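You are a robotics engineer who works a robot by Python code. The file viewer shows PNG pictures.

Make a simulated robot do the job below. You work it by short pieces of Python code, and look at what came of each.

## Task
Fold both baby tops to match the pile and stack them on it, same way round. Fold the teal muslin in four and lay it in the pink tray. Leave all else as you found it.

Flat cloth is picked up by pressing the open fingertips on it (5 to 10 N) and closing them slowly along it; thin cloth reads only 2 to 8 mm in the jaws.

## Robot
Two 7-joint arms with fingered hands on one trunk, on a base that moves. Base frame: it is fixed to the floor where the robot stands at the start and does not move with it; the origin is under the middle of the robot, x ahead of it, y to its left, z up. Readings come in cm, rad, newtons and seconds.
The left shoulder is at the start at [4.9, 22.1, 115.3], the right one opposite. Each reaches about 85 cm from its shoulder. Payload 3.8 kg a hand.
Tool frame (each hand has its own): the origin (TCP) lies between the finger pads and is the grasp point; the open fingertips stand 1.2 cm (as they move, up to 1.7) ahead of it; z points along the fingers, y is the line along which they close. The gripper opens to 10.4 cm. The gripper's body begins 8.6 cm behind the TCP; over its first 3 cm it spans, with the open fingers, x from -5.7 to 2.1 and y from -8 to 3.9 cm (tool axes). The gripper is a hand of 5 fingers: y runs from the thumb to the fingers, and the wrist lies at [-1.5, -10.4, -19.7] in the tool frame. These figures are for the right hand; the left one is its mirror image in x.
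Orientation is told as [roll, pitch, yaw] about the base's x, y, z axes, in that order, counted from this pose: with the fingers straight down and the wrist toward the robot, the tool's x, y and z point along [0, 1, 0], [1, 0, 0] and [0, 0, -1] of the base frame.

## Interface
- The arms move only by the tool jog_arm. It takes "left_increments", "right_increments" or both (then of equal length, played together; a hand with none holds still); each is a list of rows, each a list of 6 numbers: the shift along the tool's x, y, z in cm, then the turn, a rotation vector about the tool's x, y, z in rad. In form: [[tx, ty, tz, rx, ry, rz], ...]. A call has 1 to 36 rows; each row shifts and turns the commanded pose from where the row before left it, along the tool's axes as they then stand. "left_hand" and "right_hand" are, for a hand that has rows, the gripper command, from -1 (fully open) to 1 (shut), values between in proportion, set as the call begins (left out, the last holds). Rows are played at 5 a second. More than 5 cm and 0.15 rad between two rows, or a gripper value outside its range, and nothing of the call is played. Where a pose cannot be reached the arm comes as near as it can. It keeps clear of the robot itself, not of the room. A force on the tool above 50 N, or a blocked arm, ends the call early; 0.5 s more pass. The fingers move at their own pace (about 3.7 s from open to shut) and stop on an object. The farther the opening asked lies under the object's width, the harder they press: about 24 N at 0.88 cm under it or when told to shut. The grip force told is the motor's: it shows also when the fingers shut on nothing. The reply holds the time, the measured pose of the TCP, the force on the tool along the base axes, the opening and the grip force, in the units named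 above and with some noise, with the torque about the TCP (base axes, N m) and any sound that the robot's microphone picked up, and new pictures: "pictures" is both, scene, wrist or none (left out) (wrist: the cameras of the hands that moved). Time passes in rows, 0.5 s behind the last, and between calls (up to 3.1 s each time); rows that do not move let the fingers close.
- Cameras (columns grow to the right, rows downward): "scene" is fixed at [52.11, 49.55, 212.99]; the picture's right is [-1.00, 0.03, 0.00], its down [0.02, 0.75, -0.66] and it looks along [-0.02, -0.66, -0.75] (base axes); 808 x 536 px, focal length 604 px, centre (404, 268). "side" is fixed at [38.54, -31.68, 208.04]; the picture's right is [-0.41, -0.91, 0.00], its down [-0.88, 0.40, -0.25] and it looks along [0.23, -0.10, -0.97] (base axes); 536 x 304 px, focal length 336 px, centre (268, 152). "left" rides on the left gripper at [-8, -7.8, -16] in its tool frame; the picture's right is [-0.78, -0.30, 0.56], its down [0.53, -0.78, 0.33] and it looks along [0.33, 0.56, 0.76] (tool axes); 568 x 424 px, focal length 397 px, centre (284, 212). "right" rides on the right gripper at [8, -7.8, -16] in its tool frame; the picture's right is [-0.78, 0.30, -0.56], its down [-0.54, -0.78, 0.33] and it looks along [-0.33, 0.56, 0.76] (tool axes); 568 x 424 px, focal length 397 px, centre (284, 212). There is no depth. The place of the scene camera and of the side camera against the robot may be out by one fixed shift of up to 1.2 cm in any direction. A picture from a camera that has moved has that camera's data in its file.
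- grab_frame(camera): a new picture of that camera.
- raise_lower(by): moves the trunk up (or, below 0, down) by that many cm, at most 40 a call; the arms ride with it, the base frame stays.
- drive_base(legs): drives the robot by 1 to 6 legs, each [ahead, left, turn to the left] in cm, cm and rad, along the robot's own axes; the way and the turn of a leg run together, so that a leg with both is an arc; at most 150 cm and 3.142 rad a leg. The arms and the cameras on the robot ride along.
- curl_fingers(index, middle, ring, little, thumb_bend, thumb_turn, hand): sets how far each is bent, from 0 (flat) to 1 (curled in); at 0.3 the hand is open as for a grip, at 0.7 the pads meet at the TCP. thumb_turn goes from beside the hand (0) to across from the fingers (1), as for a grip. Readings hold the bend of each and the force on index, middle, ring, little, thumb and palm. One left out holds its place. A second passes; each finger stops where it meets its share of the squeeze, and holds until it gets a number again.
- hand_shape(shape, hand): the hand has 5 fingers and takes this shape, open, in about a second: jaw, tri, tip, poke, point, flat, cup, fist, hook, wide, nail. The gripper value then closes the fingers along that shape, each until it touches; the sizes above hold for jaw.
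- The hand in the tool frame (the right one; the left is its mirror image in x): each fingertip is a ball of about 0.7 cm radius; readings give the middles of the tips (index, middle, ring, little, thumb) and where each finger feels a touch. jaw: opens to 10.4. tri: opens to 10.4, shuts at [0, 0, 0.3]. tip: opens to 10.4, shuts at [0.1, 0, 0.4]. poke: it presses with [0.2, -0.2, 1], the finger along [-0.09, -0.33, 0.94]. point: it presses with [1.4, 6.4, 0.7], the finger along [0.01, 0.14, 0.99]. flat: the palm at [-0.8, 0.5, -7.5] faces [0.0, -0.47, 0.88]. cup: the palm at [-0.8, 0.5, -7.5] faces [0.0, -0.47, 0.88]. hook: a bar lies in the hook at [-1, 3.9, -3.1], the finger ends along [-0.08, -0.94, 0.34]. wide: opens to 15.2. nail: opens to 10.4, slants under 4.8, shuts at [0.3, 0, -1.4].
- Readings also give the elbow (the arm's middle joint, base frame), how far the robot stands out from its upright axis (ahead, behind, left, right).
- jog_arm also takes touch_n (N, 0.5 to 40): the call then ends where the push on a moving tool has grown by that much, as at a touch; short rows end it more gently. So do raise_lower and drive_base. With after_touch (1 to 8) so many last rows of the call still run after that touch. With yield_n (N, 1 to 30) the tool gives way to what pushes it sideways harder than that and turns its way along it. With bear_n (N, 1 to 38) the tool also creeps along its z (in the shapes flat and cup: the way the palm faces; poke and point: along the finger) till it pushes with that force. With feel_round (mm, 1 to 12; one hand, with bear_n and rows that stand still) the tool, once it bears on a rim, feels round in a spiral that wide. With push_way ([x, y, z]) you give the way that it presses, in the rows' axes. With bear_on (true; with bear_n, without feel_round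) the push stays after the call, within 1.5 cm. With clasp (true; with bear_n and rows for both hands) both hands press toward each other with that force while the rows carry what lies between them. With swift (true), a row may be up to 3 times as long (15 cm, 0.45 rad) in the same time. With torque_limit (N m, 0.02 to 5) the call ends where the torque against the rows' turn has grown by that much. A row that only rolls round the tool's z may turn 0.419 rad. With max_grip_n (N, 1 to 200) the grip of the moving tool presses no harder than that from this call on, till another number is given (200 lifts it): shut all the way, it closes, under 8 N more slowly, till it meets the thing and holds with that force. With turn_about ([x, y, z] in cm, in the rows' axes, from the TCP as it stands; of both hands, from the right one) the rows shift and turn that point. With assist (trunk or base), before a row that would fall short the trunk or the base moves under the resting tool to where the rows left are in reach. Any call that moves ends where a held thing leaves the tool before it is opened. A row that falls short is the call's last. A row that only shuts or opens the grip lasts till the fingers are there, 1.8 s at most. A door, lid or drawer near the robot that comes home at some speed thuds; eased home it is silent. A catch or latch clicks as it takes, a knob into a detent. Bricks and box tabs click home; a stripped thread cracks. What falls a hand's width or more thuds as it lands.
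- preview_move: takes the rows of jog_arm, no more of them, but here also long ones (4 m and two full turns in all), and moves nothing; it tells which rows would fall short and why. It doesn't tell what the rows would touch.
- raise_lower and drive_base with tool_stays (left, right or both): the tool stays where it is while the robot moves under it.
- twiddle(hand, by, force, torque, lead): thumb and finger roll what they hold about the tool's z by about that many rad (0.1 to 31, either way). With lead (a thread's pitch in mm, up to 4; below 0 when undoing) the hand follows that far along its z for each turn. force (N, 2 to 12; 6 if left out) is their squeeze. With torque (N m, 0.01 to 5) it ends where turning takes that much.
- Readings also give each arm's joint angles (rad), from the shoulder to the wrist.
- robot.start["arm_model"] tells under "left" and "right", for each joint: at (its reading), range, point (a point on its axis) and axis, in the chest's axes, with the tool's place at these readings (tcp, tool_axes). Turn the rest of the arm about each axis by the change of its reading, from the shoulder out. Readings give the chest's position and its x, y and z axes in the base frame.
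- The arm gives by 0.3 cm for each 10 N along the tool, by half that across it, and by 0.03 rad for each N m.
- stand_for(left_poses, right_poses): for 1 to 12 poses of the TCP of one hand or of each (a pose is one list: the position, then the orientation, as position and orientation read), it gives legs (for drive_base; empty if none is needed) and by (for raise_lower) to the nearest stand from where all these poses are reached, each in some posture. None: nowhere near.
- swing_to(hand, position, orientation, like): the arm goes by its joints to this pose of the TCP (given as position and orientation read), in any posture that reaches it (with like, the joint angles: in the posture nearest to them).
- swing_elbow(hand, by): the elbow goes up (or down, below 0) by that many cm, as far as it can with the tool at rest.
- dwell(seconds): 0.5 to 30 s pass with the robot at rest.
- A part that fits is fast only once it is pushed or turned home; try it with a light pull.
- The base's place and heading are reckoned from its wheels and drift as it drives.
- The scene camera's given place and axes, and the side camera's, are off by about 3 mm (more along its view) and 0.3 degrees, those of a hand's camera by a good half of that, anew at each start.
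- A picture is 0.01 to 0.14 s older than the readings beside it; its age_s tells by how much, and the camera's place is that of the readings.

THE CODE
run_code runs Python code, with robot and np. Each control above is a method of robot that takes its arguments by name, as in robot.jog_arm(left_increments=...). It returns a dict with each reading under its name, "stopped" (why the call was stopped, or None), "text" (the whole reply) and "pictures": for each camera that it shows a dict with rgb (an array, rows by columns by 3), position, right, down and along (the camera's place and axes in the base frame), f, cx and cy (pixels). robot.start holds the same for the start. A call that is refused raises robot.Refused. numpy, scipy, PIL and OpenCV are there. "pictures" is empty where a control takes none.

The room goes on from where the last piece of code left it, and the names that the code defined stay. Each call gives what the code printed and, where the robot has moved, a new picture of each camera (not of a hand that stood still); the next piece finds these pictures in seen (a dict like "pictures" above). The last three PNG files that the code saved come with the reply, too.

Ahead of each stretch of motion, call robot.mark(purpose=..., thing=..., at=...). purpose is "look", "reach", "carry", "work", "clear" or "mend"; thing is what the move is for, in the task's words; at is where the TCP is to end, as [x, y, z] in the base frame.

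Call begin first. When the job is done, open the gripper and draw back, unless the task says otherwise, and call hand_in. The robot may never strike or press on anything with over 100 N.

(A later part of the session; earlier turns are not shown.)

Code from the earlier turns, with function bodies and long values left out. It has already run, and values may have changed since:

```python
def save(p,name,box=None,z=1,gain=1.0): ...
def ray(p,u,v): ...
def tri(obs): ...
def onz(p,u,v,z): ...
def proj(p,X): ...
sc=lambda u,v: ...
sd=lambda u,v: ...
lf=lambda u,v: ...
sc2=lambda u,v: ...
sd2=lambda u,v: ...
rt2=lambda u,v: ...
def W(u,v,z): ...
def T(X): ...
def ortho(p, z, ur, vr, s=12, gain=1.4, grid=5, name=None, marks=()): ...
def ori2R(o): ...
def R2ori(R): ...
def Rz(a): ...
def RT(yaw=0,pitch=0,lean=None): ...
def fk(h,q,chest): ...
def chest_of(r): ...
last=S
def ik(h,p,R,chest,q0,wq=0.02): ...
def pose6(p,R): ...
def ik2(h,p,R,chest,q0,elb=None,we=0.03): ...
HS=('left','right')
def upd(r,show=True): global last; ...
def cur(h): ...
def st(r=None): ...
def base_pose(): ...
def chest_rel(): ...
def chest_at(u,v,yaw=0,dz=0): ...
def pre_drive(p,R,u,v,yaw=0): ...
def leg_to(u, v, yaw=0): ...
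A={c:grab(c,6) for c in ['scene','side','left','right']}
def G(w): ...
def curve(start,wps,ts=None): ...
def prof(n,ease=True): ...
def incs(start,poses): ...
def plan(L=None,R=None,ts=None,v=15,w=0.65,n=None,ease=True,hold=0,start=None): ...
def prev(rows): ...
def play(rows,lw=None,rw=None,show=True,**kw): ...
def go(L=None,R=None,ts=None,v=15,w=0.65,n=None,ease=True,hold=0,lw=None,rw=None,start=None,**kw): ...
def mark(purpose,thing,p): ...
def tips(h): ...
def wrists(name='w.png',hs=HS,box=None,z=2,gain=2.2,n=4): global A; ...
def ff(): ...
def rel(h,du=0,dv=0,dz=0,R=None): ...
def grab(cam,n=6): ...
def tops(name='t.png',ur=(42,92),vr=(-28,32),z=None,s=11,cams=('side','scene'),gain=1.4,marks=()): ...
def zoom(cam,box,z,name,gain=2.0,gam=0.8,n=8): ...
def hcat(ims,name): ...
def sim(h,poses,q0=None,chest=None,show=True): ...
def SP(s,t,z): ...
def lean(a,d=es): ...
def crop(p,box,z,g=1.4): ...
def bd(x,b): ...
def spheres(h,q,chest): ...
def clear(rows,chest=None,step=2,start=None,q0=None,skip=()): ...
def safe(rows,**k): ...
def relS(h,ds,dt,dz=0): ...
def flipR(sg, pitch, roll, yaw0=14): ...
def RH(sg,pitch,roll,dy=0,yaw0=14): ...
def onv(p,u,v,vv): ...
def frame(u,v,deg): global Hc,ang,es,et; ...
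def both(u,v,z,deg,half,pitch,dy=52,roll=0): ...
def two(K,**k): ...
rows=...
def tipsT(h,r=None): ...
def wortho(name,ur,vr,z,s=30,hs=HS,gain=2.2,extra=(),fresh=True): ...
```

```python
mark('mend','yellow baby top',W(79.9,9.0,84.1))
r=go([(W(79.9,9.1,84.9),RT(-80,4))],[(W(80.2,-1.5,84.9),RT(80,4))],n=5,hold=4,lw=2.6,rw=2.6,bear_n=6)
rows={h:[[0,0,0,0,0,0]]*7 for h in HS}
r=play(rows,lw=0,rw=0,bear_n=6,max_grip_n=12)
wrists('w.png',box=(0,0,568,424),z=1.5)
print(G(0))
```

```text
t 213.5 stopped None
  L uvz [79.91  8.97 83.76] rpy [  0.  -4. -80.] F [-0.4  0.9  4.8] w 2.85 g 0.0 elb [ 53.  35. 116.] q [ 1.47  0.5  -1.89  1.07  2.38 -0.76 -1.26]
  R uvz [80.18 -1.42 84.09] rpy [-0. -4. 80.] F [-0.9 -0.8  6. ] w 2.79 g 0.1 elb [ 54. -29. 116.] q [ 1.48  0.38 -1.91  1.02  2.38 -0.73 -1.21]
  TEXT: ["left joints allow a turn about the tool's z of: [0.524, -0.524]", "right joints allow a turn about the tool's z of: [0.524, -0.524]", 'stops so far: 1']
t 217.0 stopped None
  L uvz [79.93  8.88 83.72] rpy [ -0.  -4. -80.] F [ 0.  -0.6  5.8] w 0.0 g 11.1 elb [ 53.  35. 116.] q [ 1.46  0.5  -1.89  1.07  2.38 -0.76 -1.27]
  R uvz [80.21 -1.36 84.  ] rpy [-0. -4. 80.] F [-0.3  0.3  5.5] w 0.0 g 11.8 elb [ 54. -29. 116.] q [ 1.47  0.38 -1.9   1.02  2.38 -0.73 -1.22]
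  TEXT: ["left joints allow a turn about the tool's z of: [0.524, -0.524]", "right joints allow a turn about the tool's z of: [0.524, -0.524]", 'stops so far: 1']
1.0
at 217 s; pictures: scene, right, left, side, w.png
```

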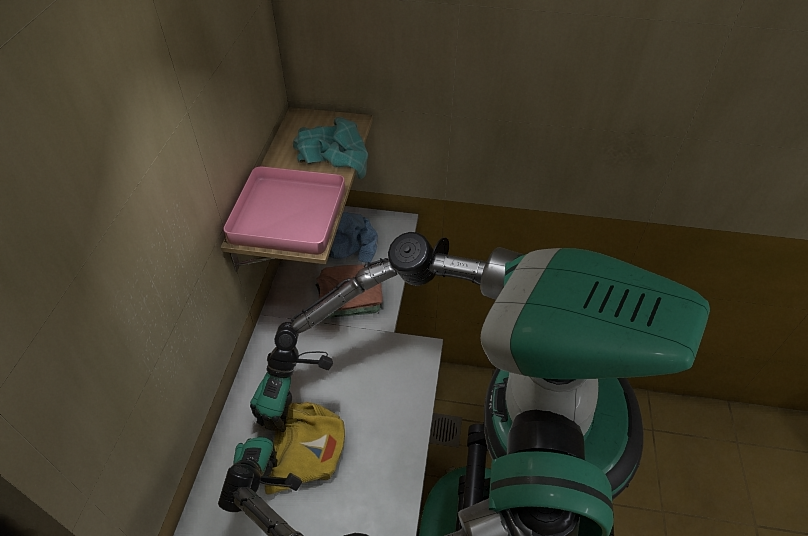

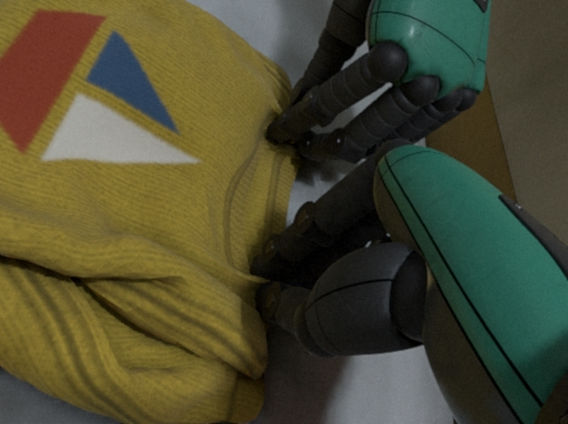

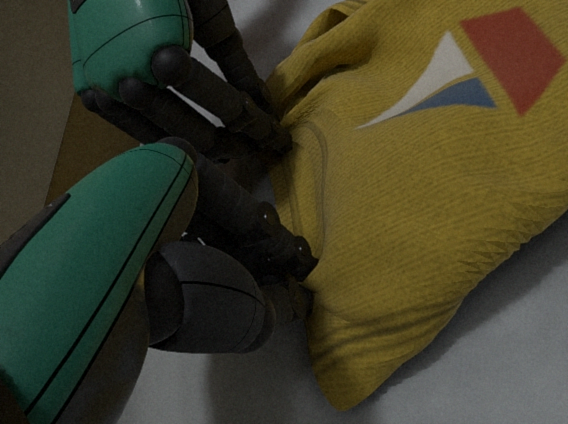

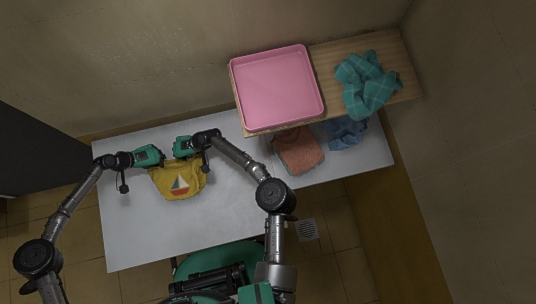

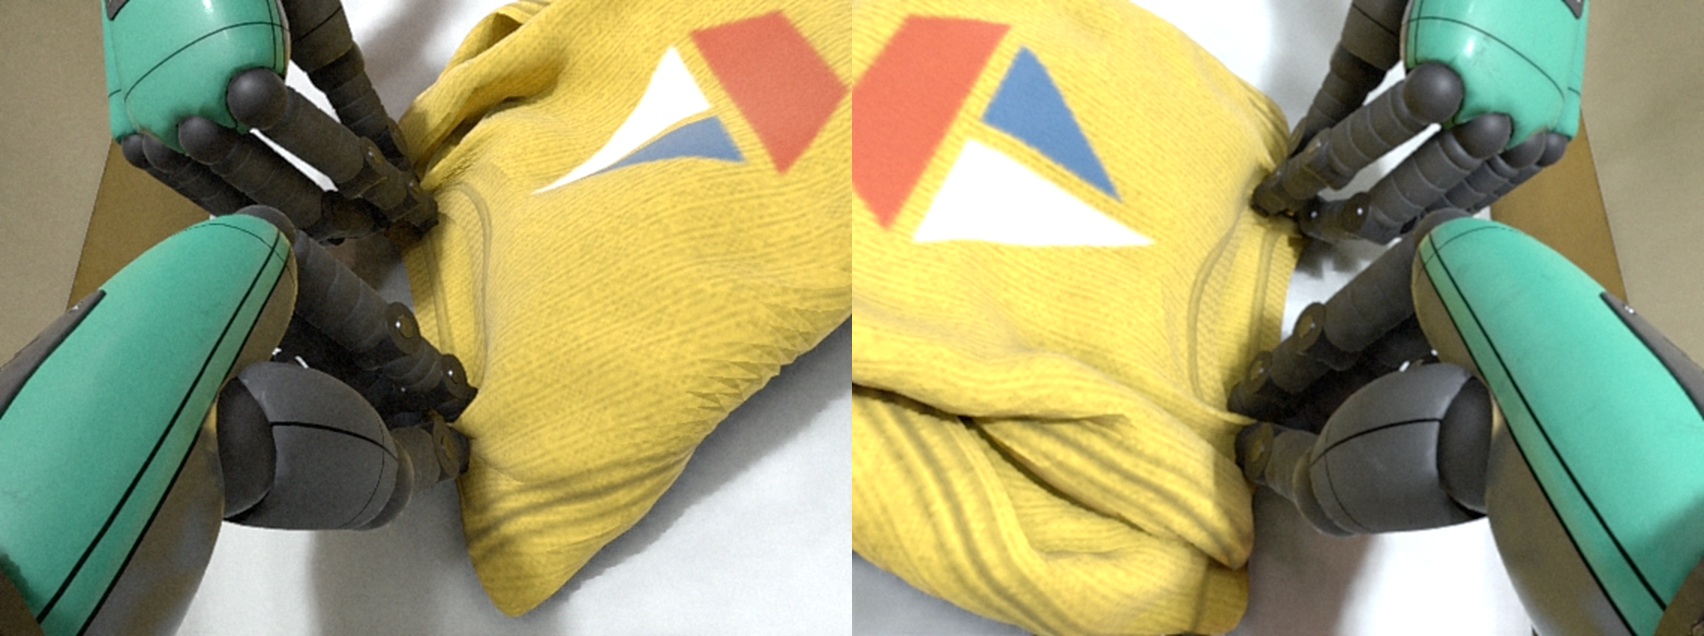

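```python
rows=two([(79.3,3.8,87.5,0,5.1,6,78,3),(76.5,3.8,92.5,0,5.1,8,76,10),(72,3.8,96.3,0,5.1,8,76,18)],v=12)
if safe(rows):
    mark('mend','yellow baby top',W(72,8.9,96.3))
    play(rows)
    wrists('w.png',box=(0,0,568,424),z=1.5)
    zoom('scene',(235,370,415,536),6,'z.png',gain=1.5)
    zoom('side',(120,110,250,230),8,'y.png',gain=1.5)
```

```text
clearance left {} ikerr 0.0
 clearance right {'shelf': (np.float64(2.4), 'fore', 4)} ikerr 0.0
preview 11 rows: every row is in reach
left fingertips at the last pose, as now bent (base frame): [[71.7, -4.8, 95.3], [73.5, -4.2, 96.0], [75.0, -4.0, 96.7], [76.1, -3.9, 98.4], [72.6, -3.8, 95.6]]
right fingertips at the last pose, as now bent (base frame): [[70.3, -13.5, 95.4], [71.4, -15.2, 96.0], [73.0, -15.5, 96.8], [73.9, -16.0, 98.4], [70.4, -14.9, 95.6]]
t 219.9 stopped None
  L uvz [71.97  8.87 95.89] rpy [ 18. -12. -79.] F [ 0.  -0.6  0. ] w 0.0 g 11.8 elb [ 46.  45. 127.] q [ 2.    0.89 -2.27  1.98  1.84 -0.22 -0.64]
  R uvz [72.05 -1.44 95.98] rpy [-18. -12.  79.] F [ 0.2  0.4 -0.7] w 0.0 g 12.4 elb [ 49. -37. 131.] q [ 2.13  0.65 -2.42  1.94  2.02 -0.06 -0.64]
  TEXT: ["left joints allow a turn about the tool's z of: [2.967, 0.0]", "right joints allow a turn about the tool's z of: [0.0, -2.967]", 'stops so far: 1']
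at 220 s; pictures: scene, right, left, side, w.png, z.png, y.png
```

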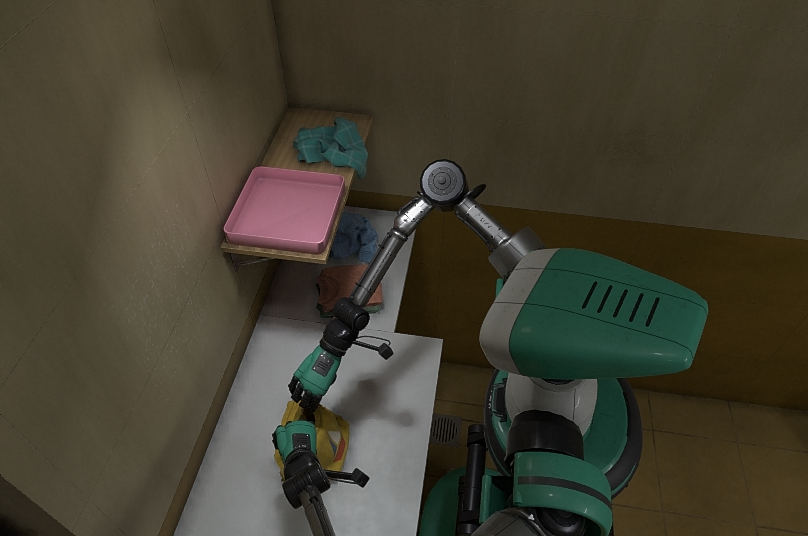

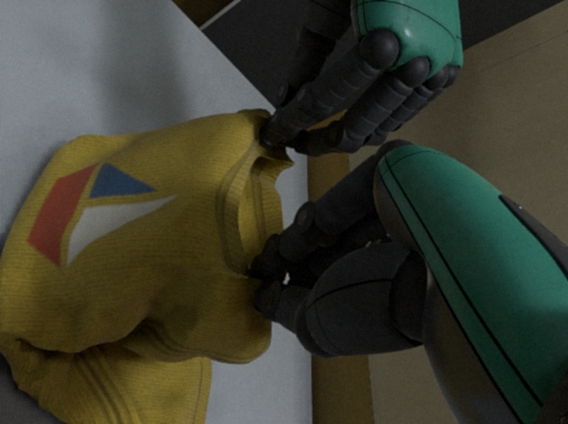

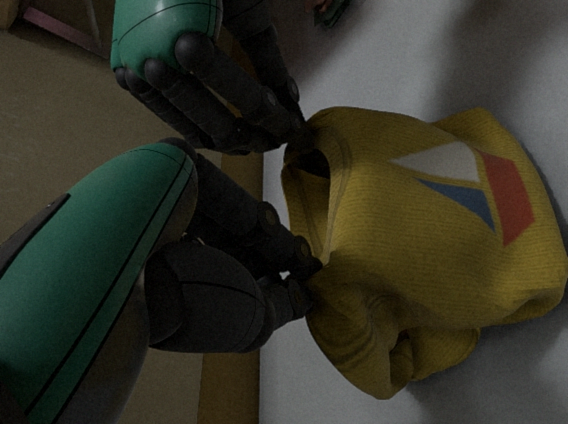

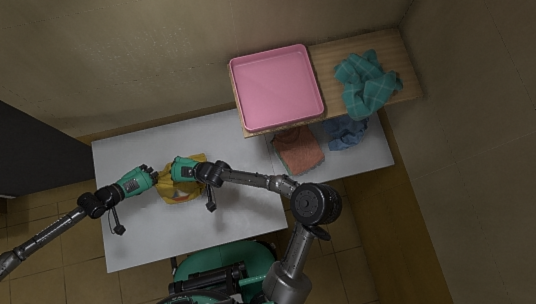

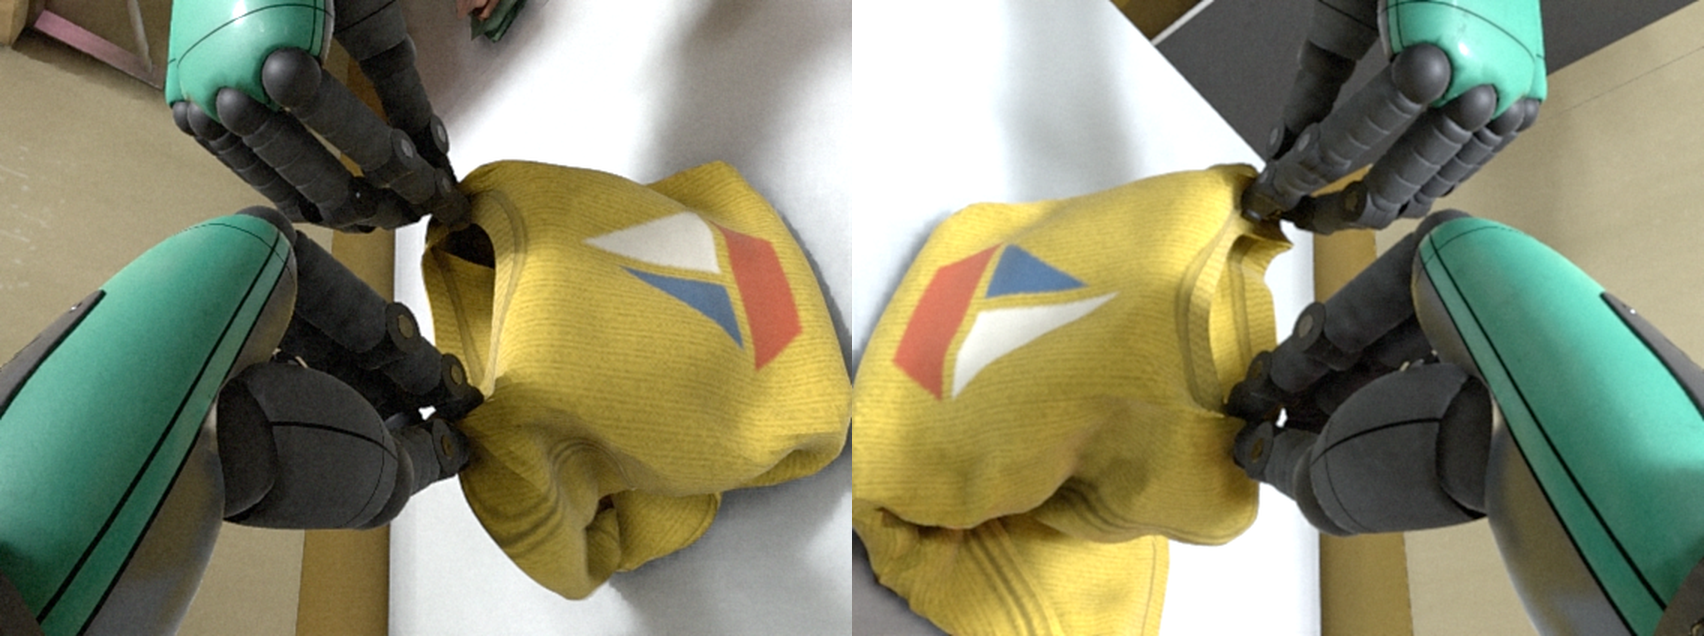

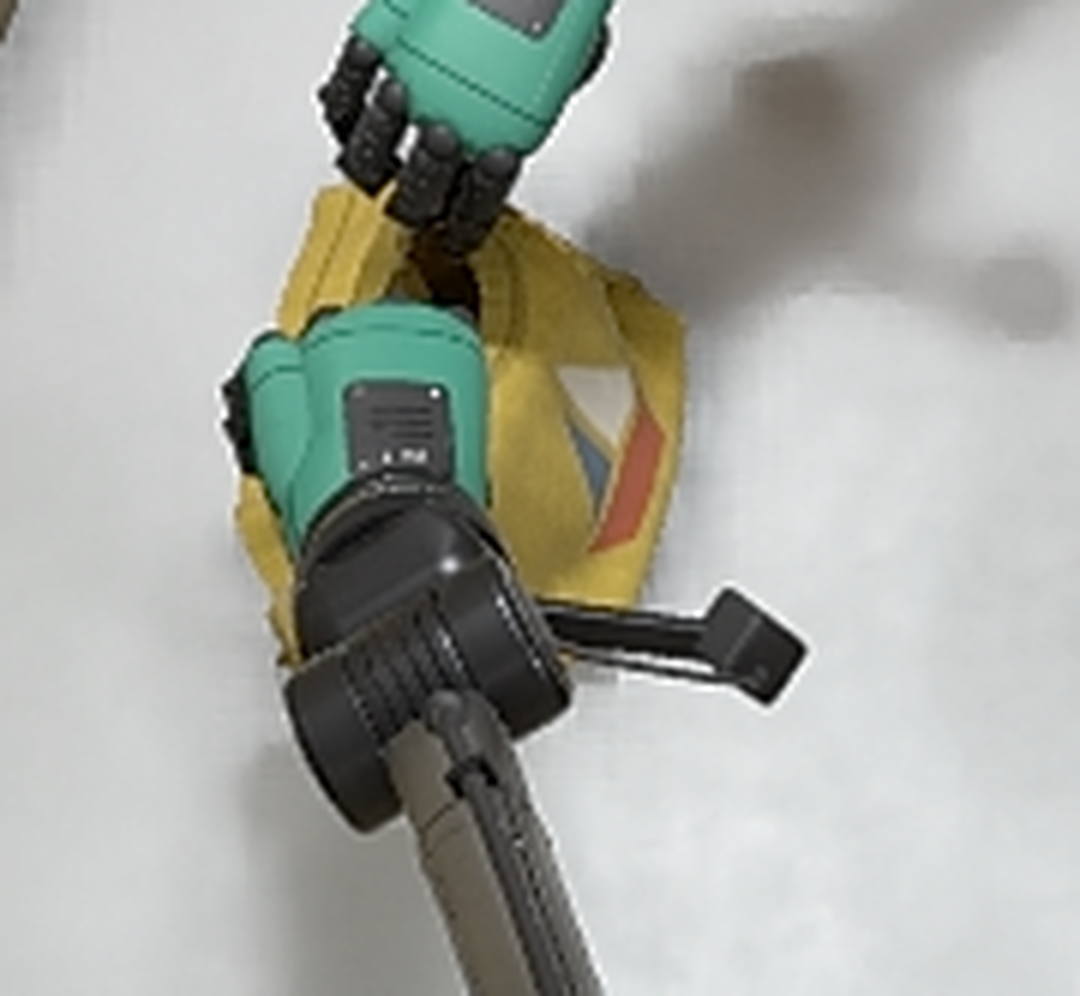

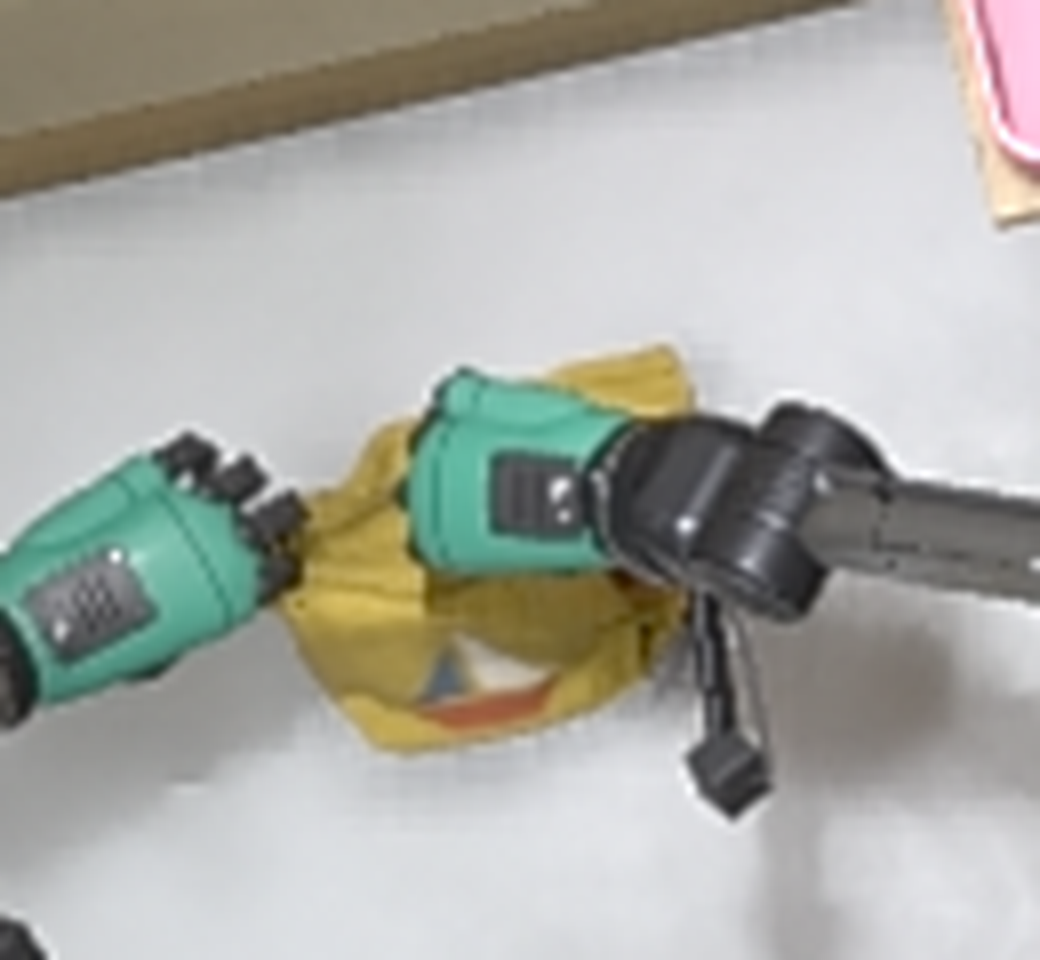

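```python
K=[(72,3.5,105,0,5.1,8,74,18),(74,3.2,119,0,5.1,8,72,18)]
rows=two(K,v=16)
safe(rows);print(clear.q)
K2=K+[(70,3,108,0,5.1,8,72,25),(61,3,96,0,5.1,8,72,35),(53,3,87,0,5.1,8,72,42)]
rows2=two(K2,v=16);safe(rows2);print(clear.q)
for i,h in enumerate(HS): sim(h,[both(*k)[i] for k in K2],q0=[1.1,0.7,-1.2,1.7,1.2,-1.2,-0.3])
```

```text
clearance left {} ikerr 0.0
 clearance right {} ikerr 0.0
preview 13 rows: every row is in reach
left fingertips at the last pose, as now bent (base frame): [[73.6, -5.8, 118.4], [75.3, -5.1, 119.1], [76.8, -4.8, 119.8], [78.0, -4.5, 121.5], [74.4, -4.7, 118.7]]
right fingertips at the last pose, as now bent (base frame): [[72.2, -14.4, 118.5], [73.2, -16.1, 119.0], [74.8, -16.6, 119.8], [75.6, -17.2, 121.4], [72.2, -15.8, 118.6]]
{'left': array([ 2.34,  0.9 , -2.  ,  1.87,  2.15, -0.67, -0.56]), 'right': array([ 2.45,  0.75, -2.14,  1.84,  2.3 , -0.56, -0.61])}
 clearance left {} ikerr 0.41
 clearance right {} ikerr 0.0
preview 33 rows: every row is in reach
left fingertips at the last pose, as now bent (base frame): [[53.3, -2.2, 86.2], [54.6, -1.5, 87.4], [55.7, -1.1, 88.7], [56.1, -0.7, 90.6], [53.9, -1.1, 86.7]]
right fingertips at the last pose, as now bent (base frame): [[51.8, -10.7, 86.4], [52.4, -12.4, 87.4], [53.6, -12.8, 88.8], [53.7, -13.3, 90.6], [51.7, -12.1, 86.6]]
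{'left': array([ 1.06,  1.21, -2.08,  2.47, -0.88, -0.68,  0.96]), 'right': array([ 1.07,  1.1 , -2.07,  2.45, -0.79, -0.74,  0.9 ])}
[ 72.   9. 105.] q [ 1.09  0.94 -0.94  2.03  1.42 -0.94 -0.46] err 0.0 elb [ 44.  46. 113.] wr [ 64.  22. 122.]
[ 74.   8. 119.] q [ 1.51  0.86 -1.    1.87  1.62 -1.12 -0.38] err 0.0 elb [ 48.  44. 120.] wr [ 66.  21. 135.]
[ 70.   8. 108.] q [ 1.13  1.03 -0.96  2.2   1.28 -0.87 -0.31] err 0.0 elb [ 43.  48. 115.] wr [ 60.  21. 123.]
[61.  8. 96.] q [ 0.45  1.19 -0.88  2.5   0.45 -0.57 -0.06] err 0.02 elb [ 33.  50. 110.] wr [ 49.  21. 109.]
[53.  8. 87.] q [ 0.06  1.21 -1.06  2.47 -0.69 -0.45  0.55] err 0.0 elb [ 28.  50. 109.] wr [39. 21. 99.]
[ 72.  -2. 105.] q [ 1.15  0.84 -1.02  2.    1.34 -0.94 -0.38] err 0.0 elb [ 46. -40. 113.] wr [ 64. -15. 122.]
[ 74.  -2. 119.] q [ 1.54  0.77 -1.05  1.84  1.58 -1.11 -0.33] err 0.0 elb [ 49. -39. 121.] wr [ 66. -15. 135.]
[ 70.  -2. 108.] q [ 1.18  0.94 -1.02  2.18  1.22 -0.89 -0.25] err 0.0 elb [ 44. -42. 114.] wr [ 60. -15. 123.]
[61. -2. 96.] q [ 0.42  1.03 -0.86  2.48  0.46 -0.68 -0.15] err 0.0 elb [ 34. -44. 107.] wr [ 48. -15. 109.]
[53. -2. 87.] q [ 0.06  1.09 -1.05  2.45 -0.53 -0.48  0.33] err 0.0 elb [ 27. -45. 106.] wr [ 39. -15.  99.]
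at 220 s; pictures: scene, side
```

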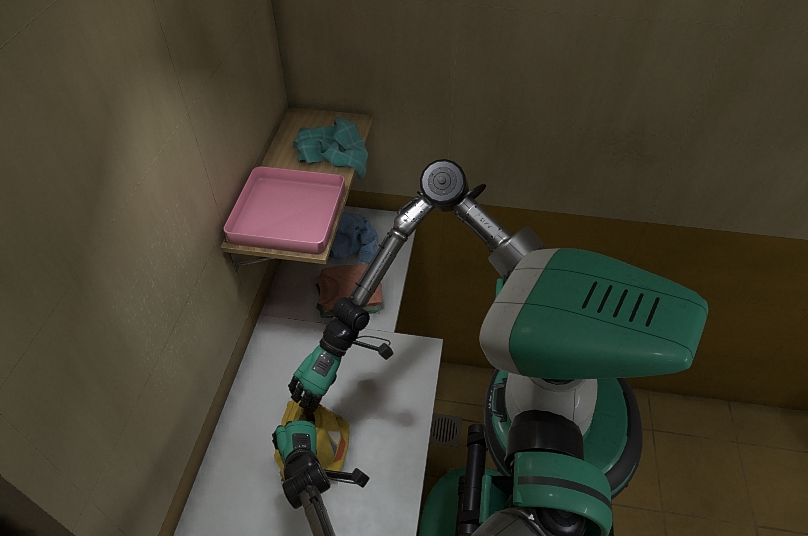

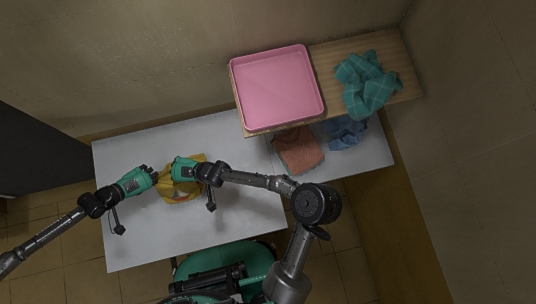

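```python
K=[(73,3.5,106,0,5.2,8,74,18),(77,3.2,120,0,5.3,6,72,18)]
rows=two(K,v=16)
if safe(rows):
    mark('mend','yellow baby top',W(77,8.5,120))
    play(rows)
    wrists('w.png',box=(0,0,568,424),z=1.5)
    zoom('scene',(190,330,410,536),5,'z.png',gain=1.5)
    zoom('side',(100,100,250,230),7,'y.png',gain=1.5)
```

```text
clearance left {} ikerr 0.0
 clearance right {} ikerr 0.0
preview 13 rows: every row is in reach
left fingertips at the last pose, as now bent (base frame): [[76.6, -6.1, 119.4], [78.3, -5.4, 120.1], [79.8, -5.1, 120.9], [81.0, -4.9, 122.5], [77.4, -5.1, 119.7]]
right fingertips at the last pose, as now bent (base frame): [[75.1, -15.1, 119.4], [76.1, -16.9, 120.0], [77.7, -17.4, 120.8], [78.5, -17.9, 122.4], [75.1, -16.5, 119.6]]
t 223.3 stopped None
  L uvz [ 77.01   8.52 120.09] rpy [ 18. -11. -75.] F [ 0.1 -0.8  0.2] w 0.0 g 11.8 elb [ 45.  43. 134.] q [ 2.26  0.83 -1.92  1.72  2.16 -0.75 -0.61]
  R uvz [ 77.02  -2.18 120.  ] rpy [-17. -11.  75.] F [ 0.5  0.5 -0.7] w 0.0 g 11.7 elb [ 45. -37. 137.] q [ 2.38  0.69 -2.08  1.69  2.32 -0.65 -0.66]
  TEXT: ["left joints allow a turn about the tool's z of: [2.443, -0.524]", "right joints allow a turn about the tool's z of: [0.524, -2.443]", 'stops so far: 1']
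at 226 s; pictures: scene, right, left, side, w.png, z.png, y.png
```

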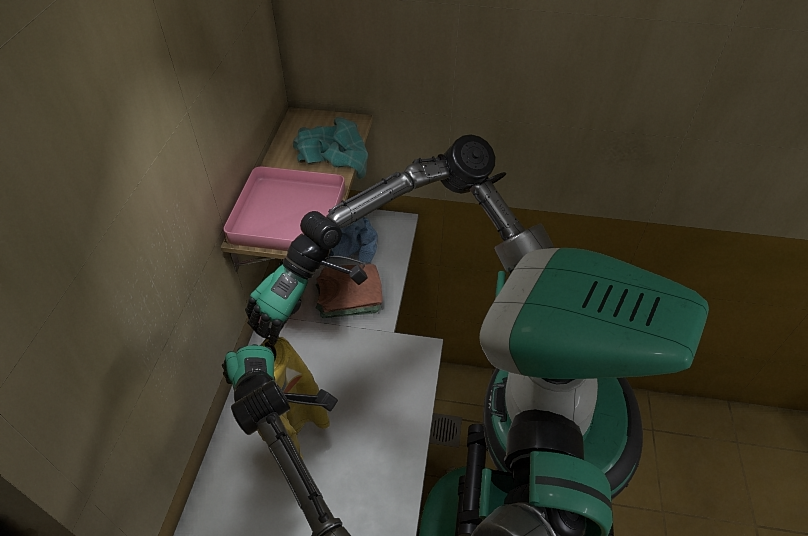

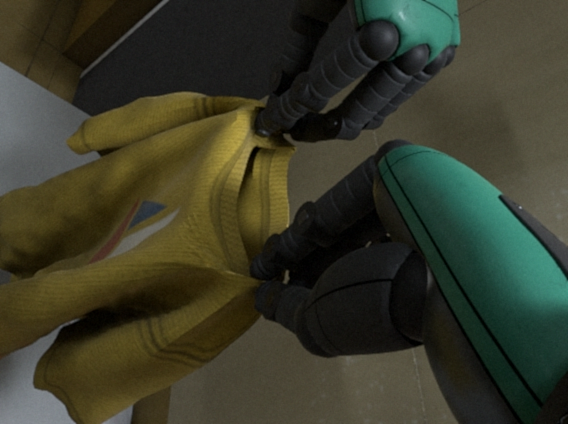

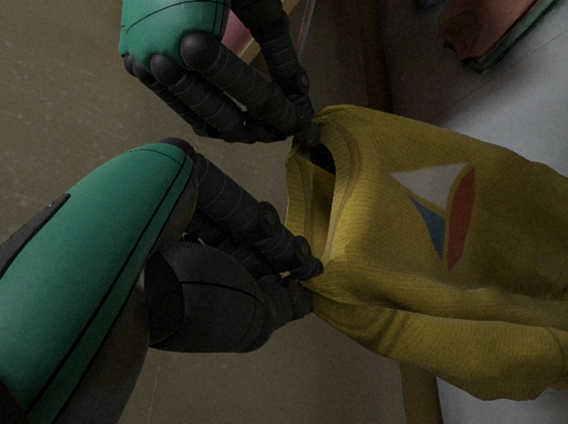

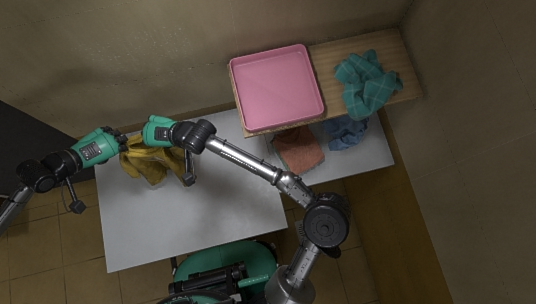

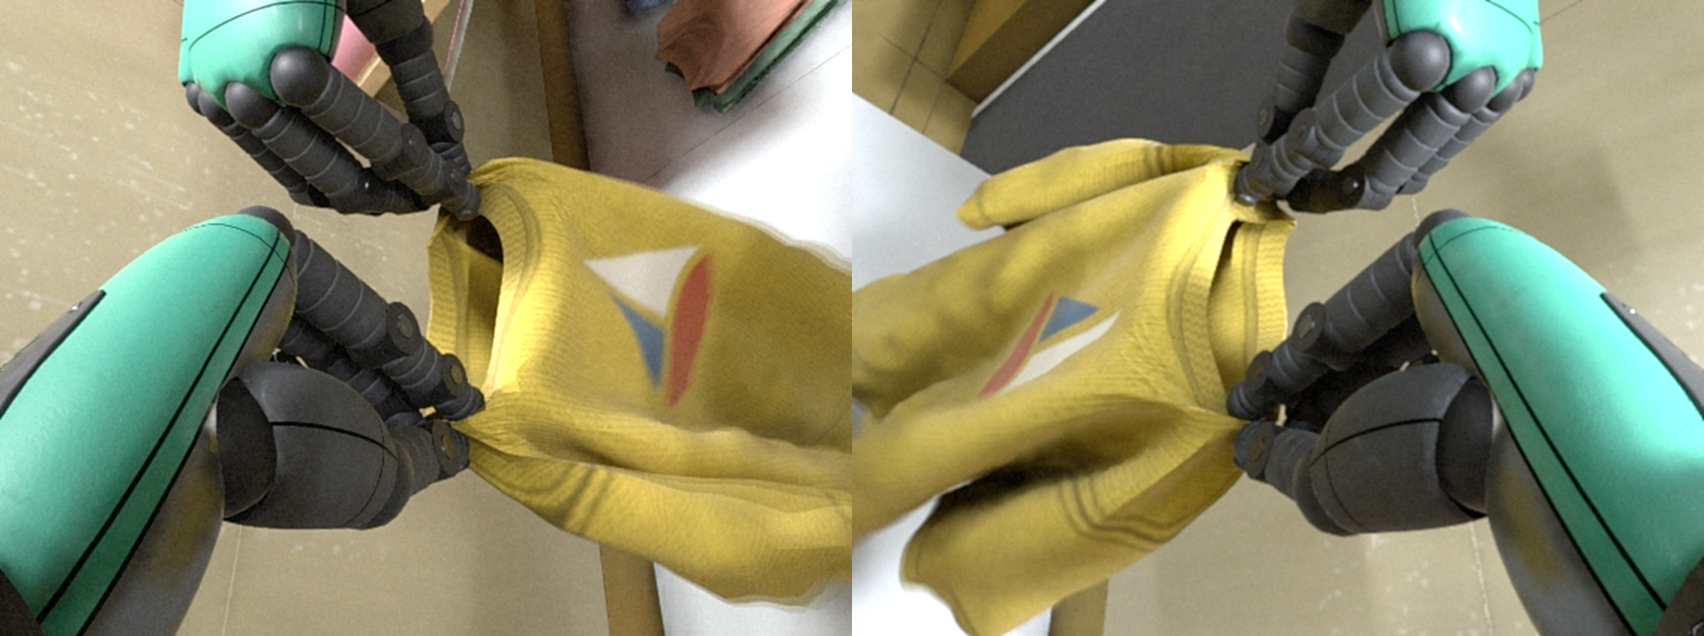

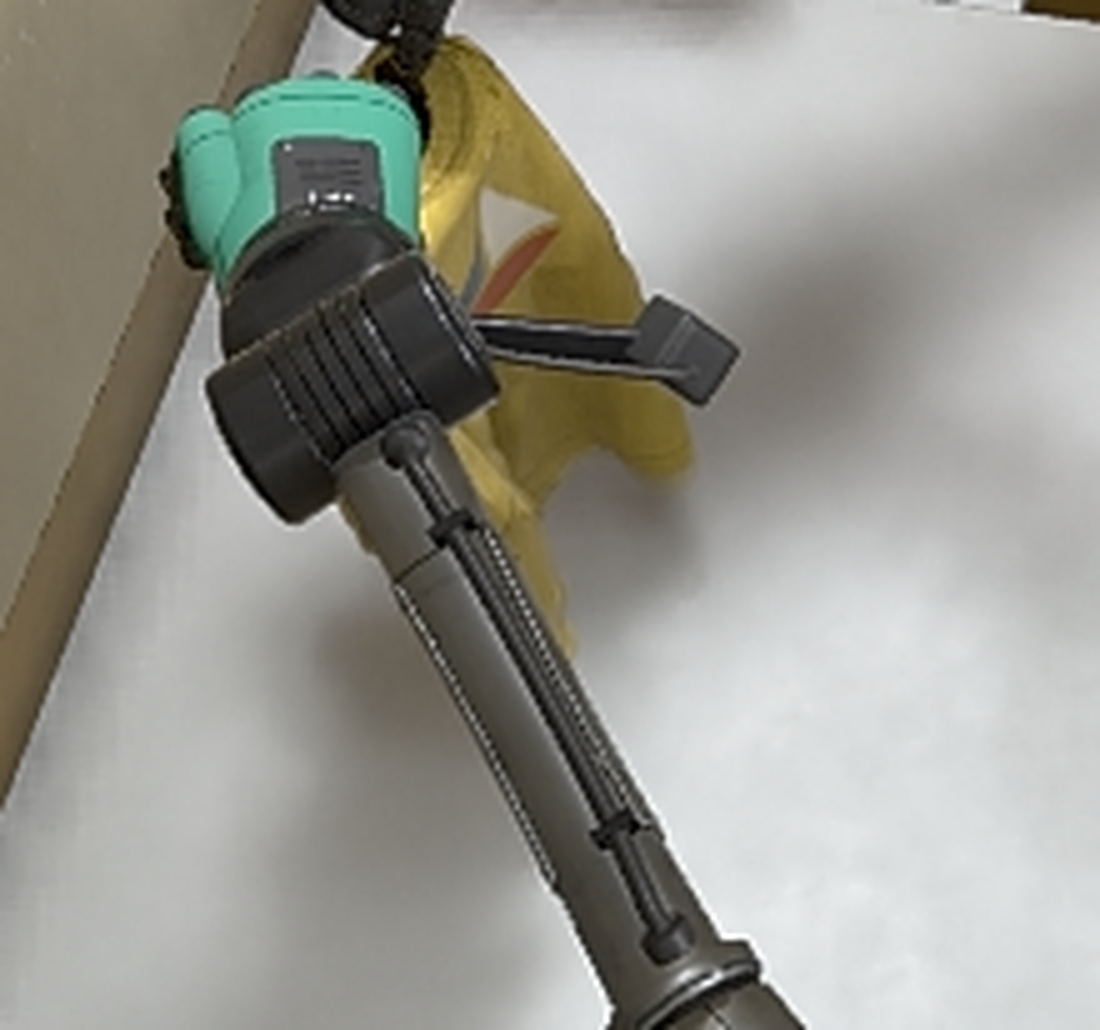

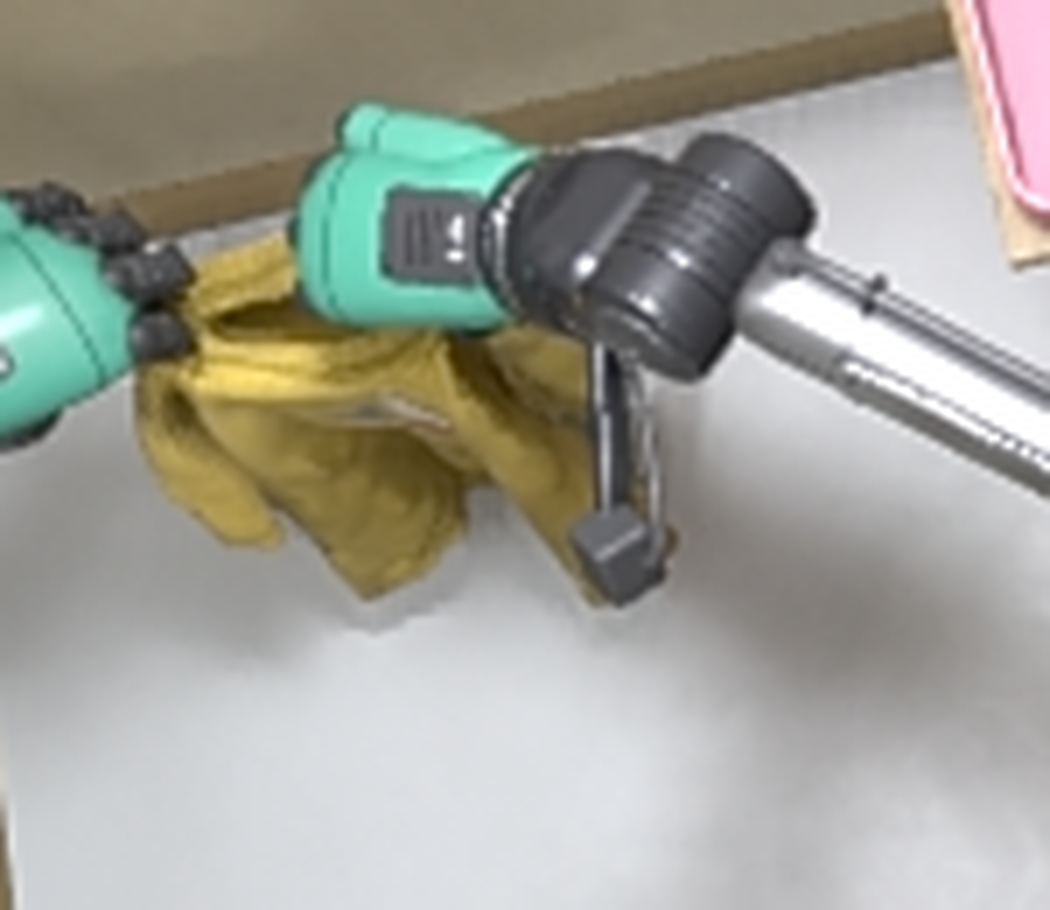

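```python
us=[78.5,81.3,83.3,83.3,81,77.7,74.3,71,67.8,64.6,61.5,58.6,56,54,52.9,52.5]
zs=[120.2,120.7,120.8,119.8,117.2,113.8,110.4,106.9,103.4,99.9,96.5,93.3,90.5,88.3,87,86.5]
ro=np.r_[np.linspace(18,14,4),np.linspace(16,40,12)]
P=[both(u,3.1,z,0,5.3,6,72,r_) for u,z,r_ in zip(us,zs,ro)]
rows={h:incs(cur(h),[p[i] for p in P]) for i,h in enumerate(HS)}
print(max(np.linalg.norm(np.array(rows[h])[:,:3],axis=1).max() for h in HS))
if safe(rows):
    mark('mend','yellow baby top',W(52.5,8.4,86.5))
    play(rows)
    tops('t.png',ur=(44,94),vr=(-24,30),s=14)
    wrists('w.png',box=(0,0,568,424),z=1.5)
```

```text
4.810405388322274
 clearance left {} ikerr 0.67
 clearance right {} ikerr 0.03
preview 16 rows: left hand would fall short: row 12, 13, 14, 16 (row 12: joint 4 at its end (1 is at the shoulder); short by 1.1 cm and 0.017 rad; another posture of the arm reaches the last pose; with assist the robot looks for a place from which the rows are in reach)
left fingertips at the last pose, as now bent (base frame): [[52.6, -1.9, 85.8], [53.9, -1.2, 87.0], [55.1, -0.8, 88.2], [55.5, -0.5, 90.1], [53.2, -0.9, 86.3]]
right fingertips at the last pose, as now bent (base frame): [[51.2, -10.7, 85.8], [51.9, -12.4, 86.9], [53.1, -12.8, 88.2], [53.3, -13.2, 90.0], [51.2, -12.1, 86.1]]
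at 226 s; pictures: scene, side
```

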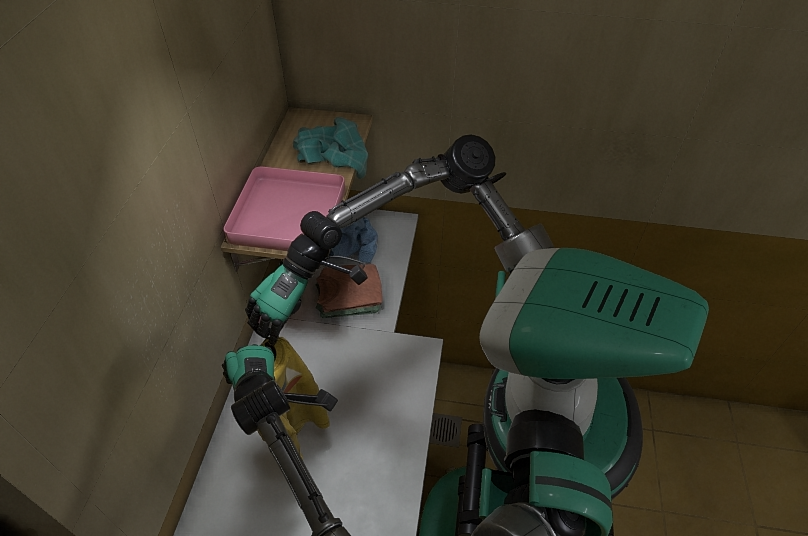

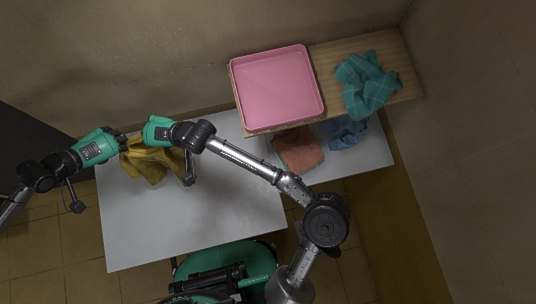

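```python
ro=np.r_[np.linspace(18,14,4),np.linspace(14,20,7),np.linspace(22,33,5)]
dys=np.linspace(72,82,16)
P=[both(u,2.8,z,0,5.3,6,d_,r_) for u,z,r_,d_ in zip(us,zs,ro,dys)]
rows={h:incs(cur(h),[p[i] for p in P]) for i,h in enumerate(HS)}
if safe(rows):
    mark('mend','yellow baby top',W(52.5,8.1,86.5))
    play(rows)
    tops('t.png',ur=(44,94),vr=(-24,30),s=14)
    wrists('w.png',box=(0,0,568,424),z=1.5)
```

```text
clearance left {} ikerr 0.0
 clearance right {} ikerr 0.0
preview 16 rows: every row is in reach
left fingertips at the last pose, as now bent (base frame): [[52.4, -2.1, 85.7], [53.9, -1.7, 86.9], [55.2, -1.6, 88.0], [55.9, -1.6, 89.9], [53.2, -1.3, 86.3]]
right fingertips at the last pose, as now bent (base frame): [[51.0, -11.0, 85.8], [52.0, -12.5, 86.8], [53.4, -12.7, 88.0], [53.9, -12.9, 89.8], [51.1, -12.4, 86.1]]
t 229.5 stopped None
  L uvz [52.34  7.95 86.49] rpy [ 33.  -9. -86.] F [-0.2 -0.8  0.4] w 0.0 g 12.3 elb [ 38.  50. 115.] q [ 1.18  1.22 -2.02  2.5  -0.24 -0.54  0.51]
  R uvz [52.46 -2.42 86.49] rpy [-33. -10.  87.] F [ 0.7  0.8 -0.5] w 0.0 g 11.9 elb [ 39. -46. 114.] q [ 1.17  1.12 -2.    2.48 -0.21 -0.58  0.5 ]
  TEXT: ["left joints allow a turn about the tool's z of: [4.189, -2.967]", "right joints allow a turn about the tool's z of: [2.967, -4.363]", 'stops so far: 1']
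at 230 s; pictures: scene, right, left, side, t.png, w.png
```

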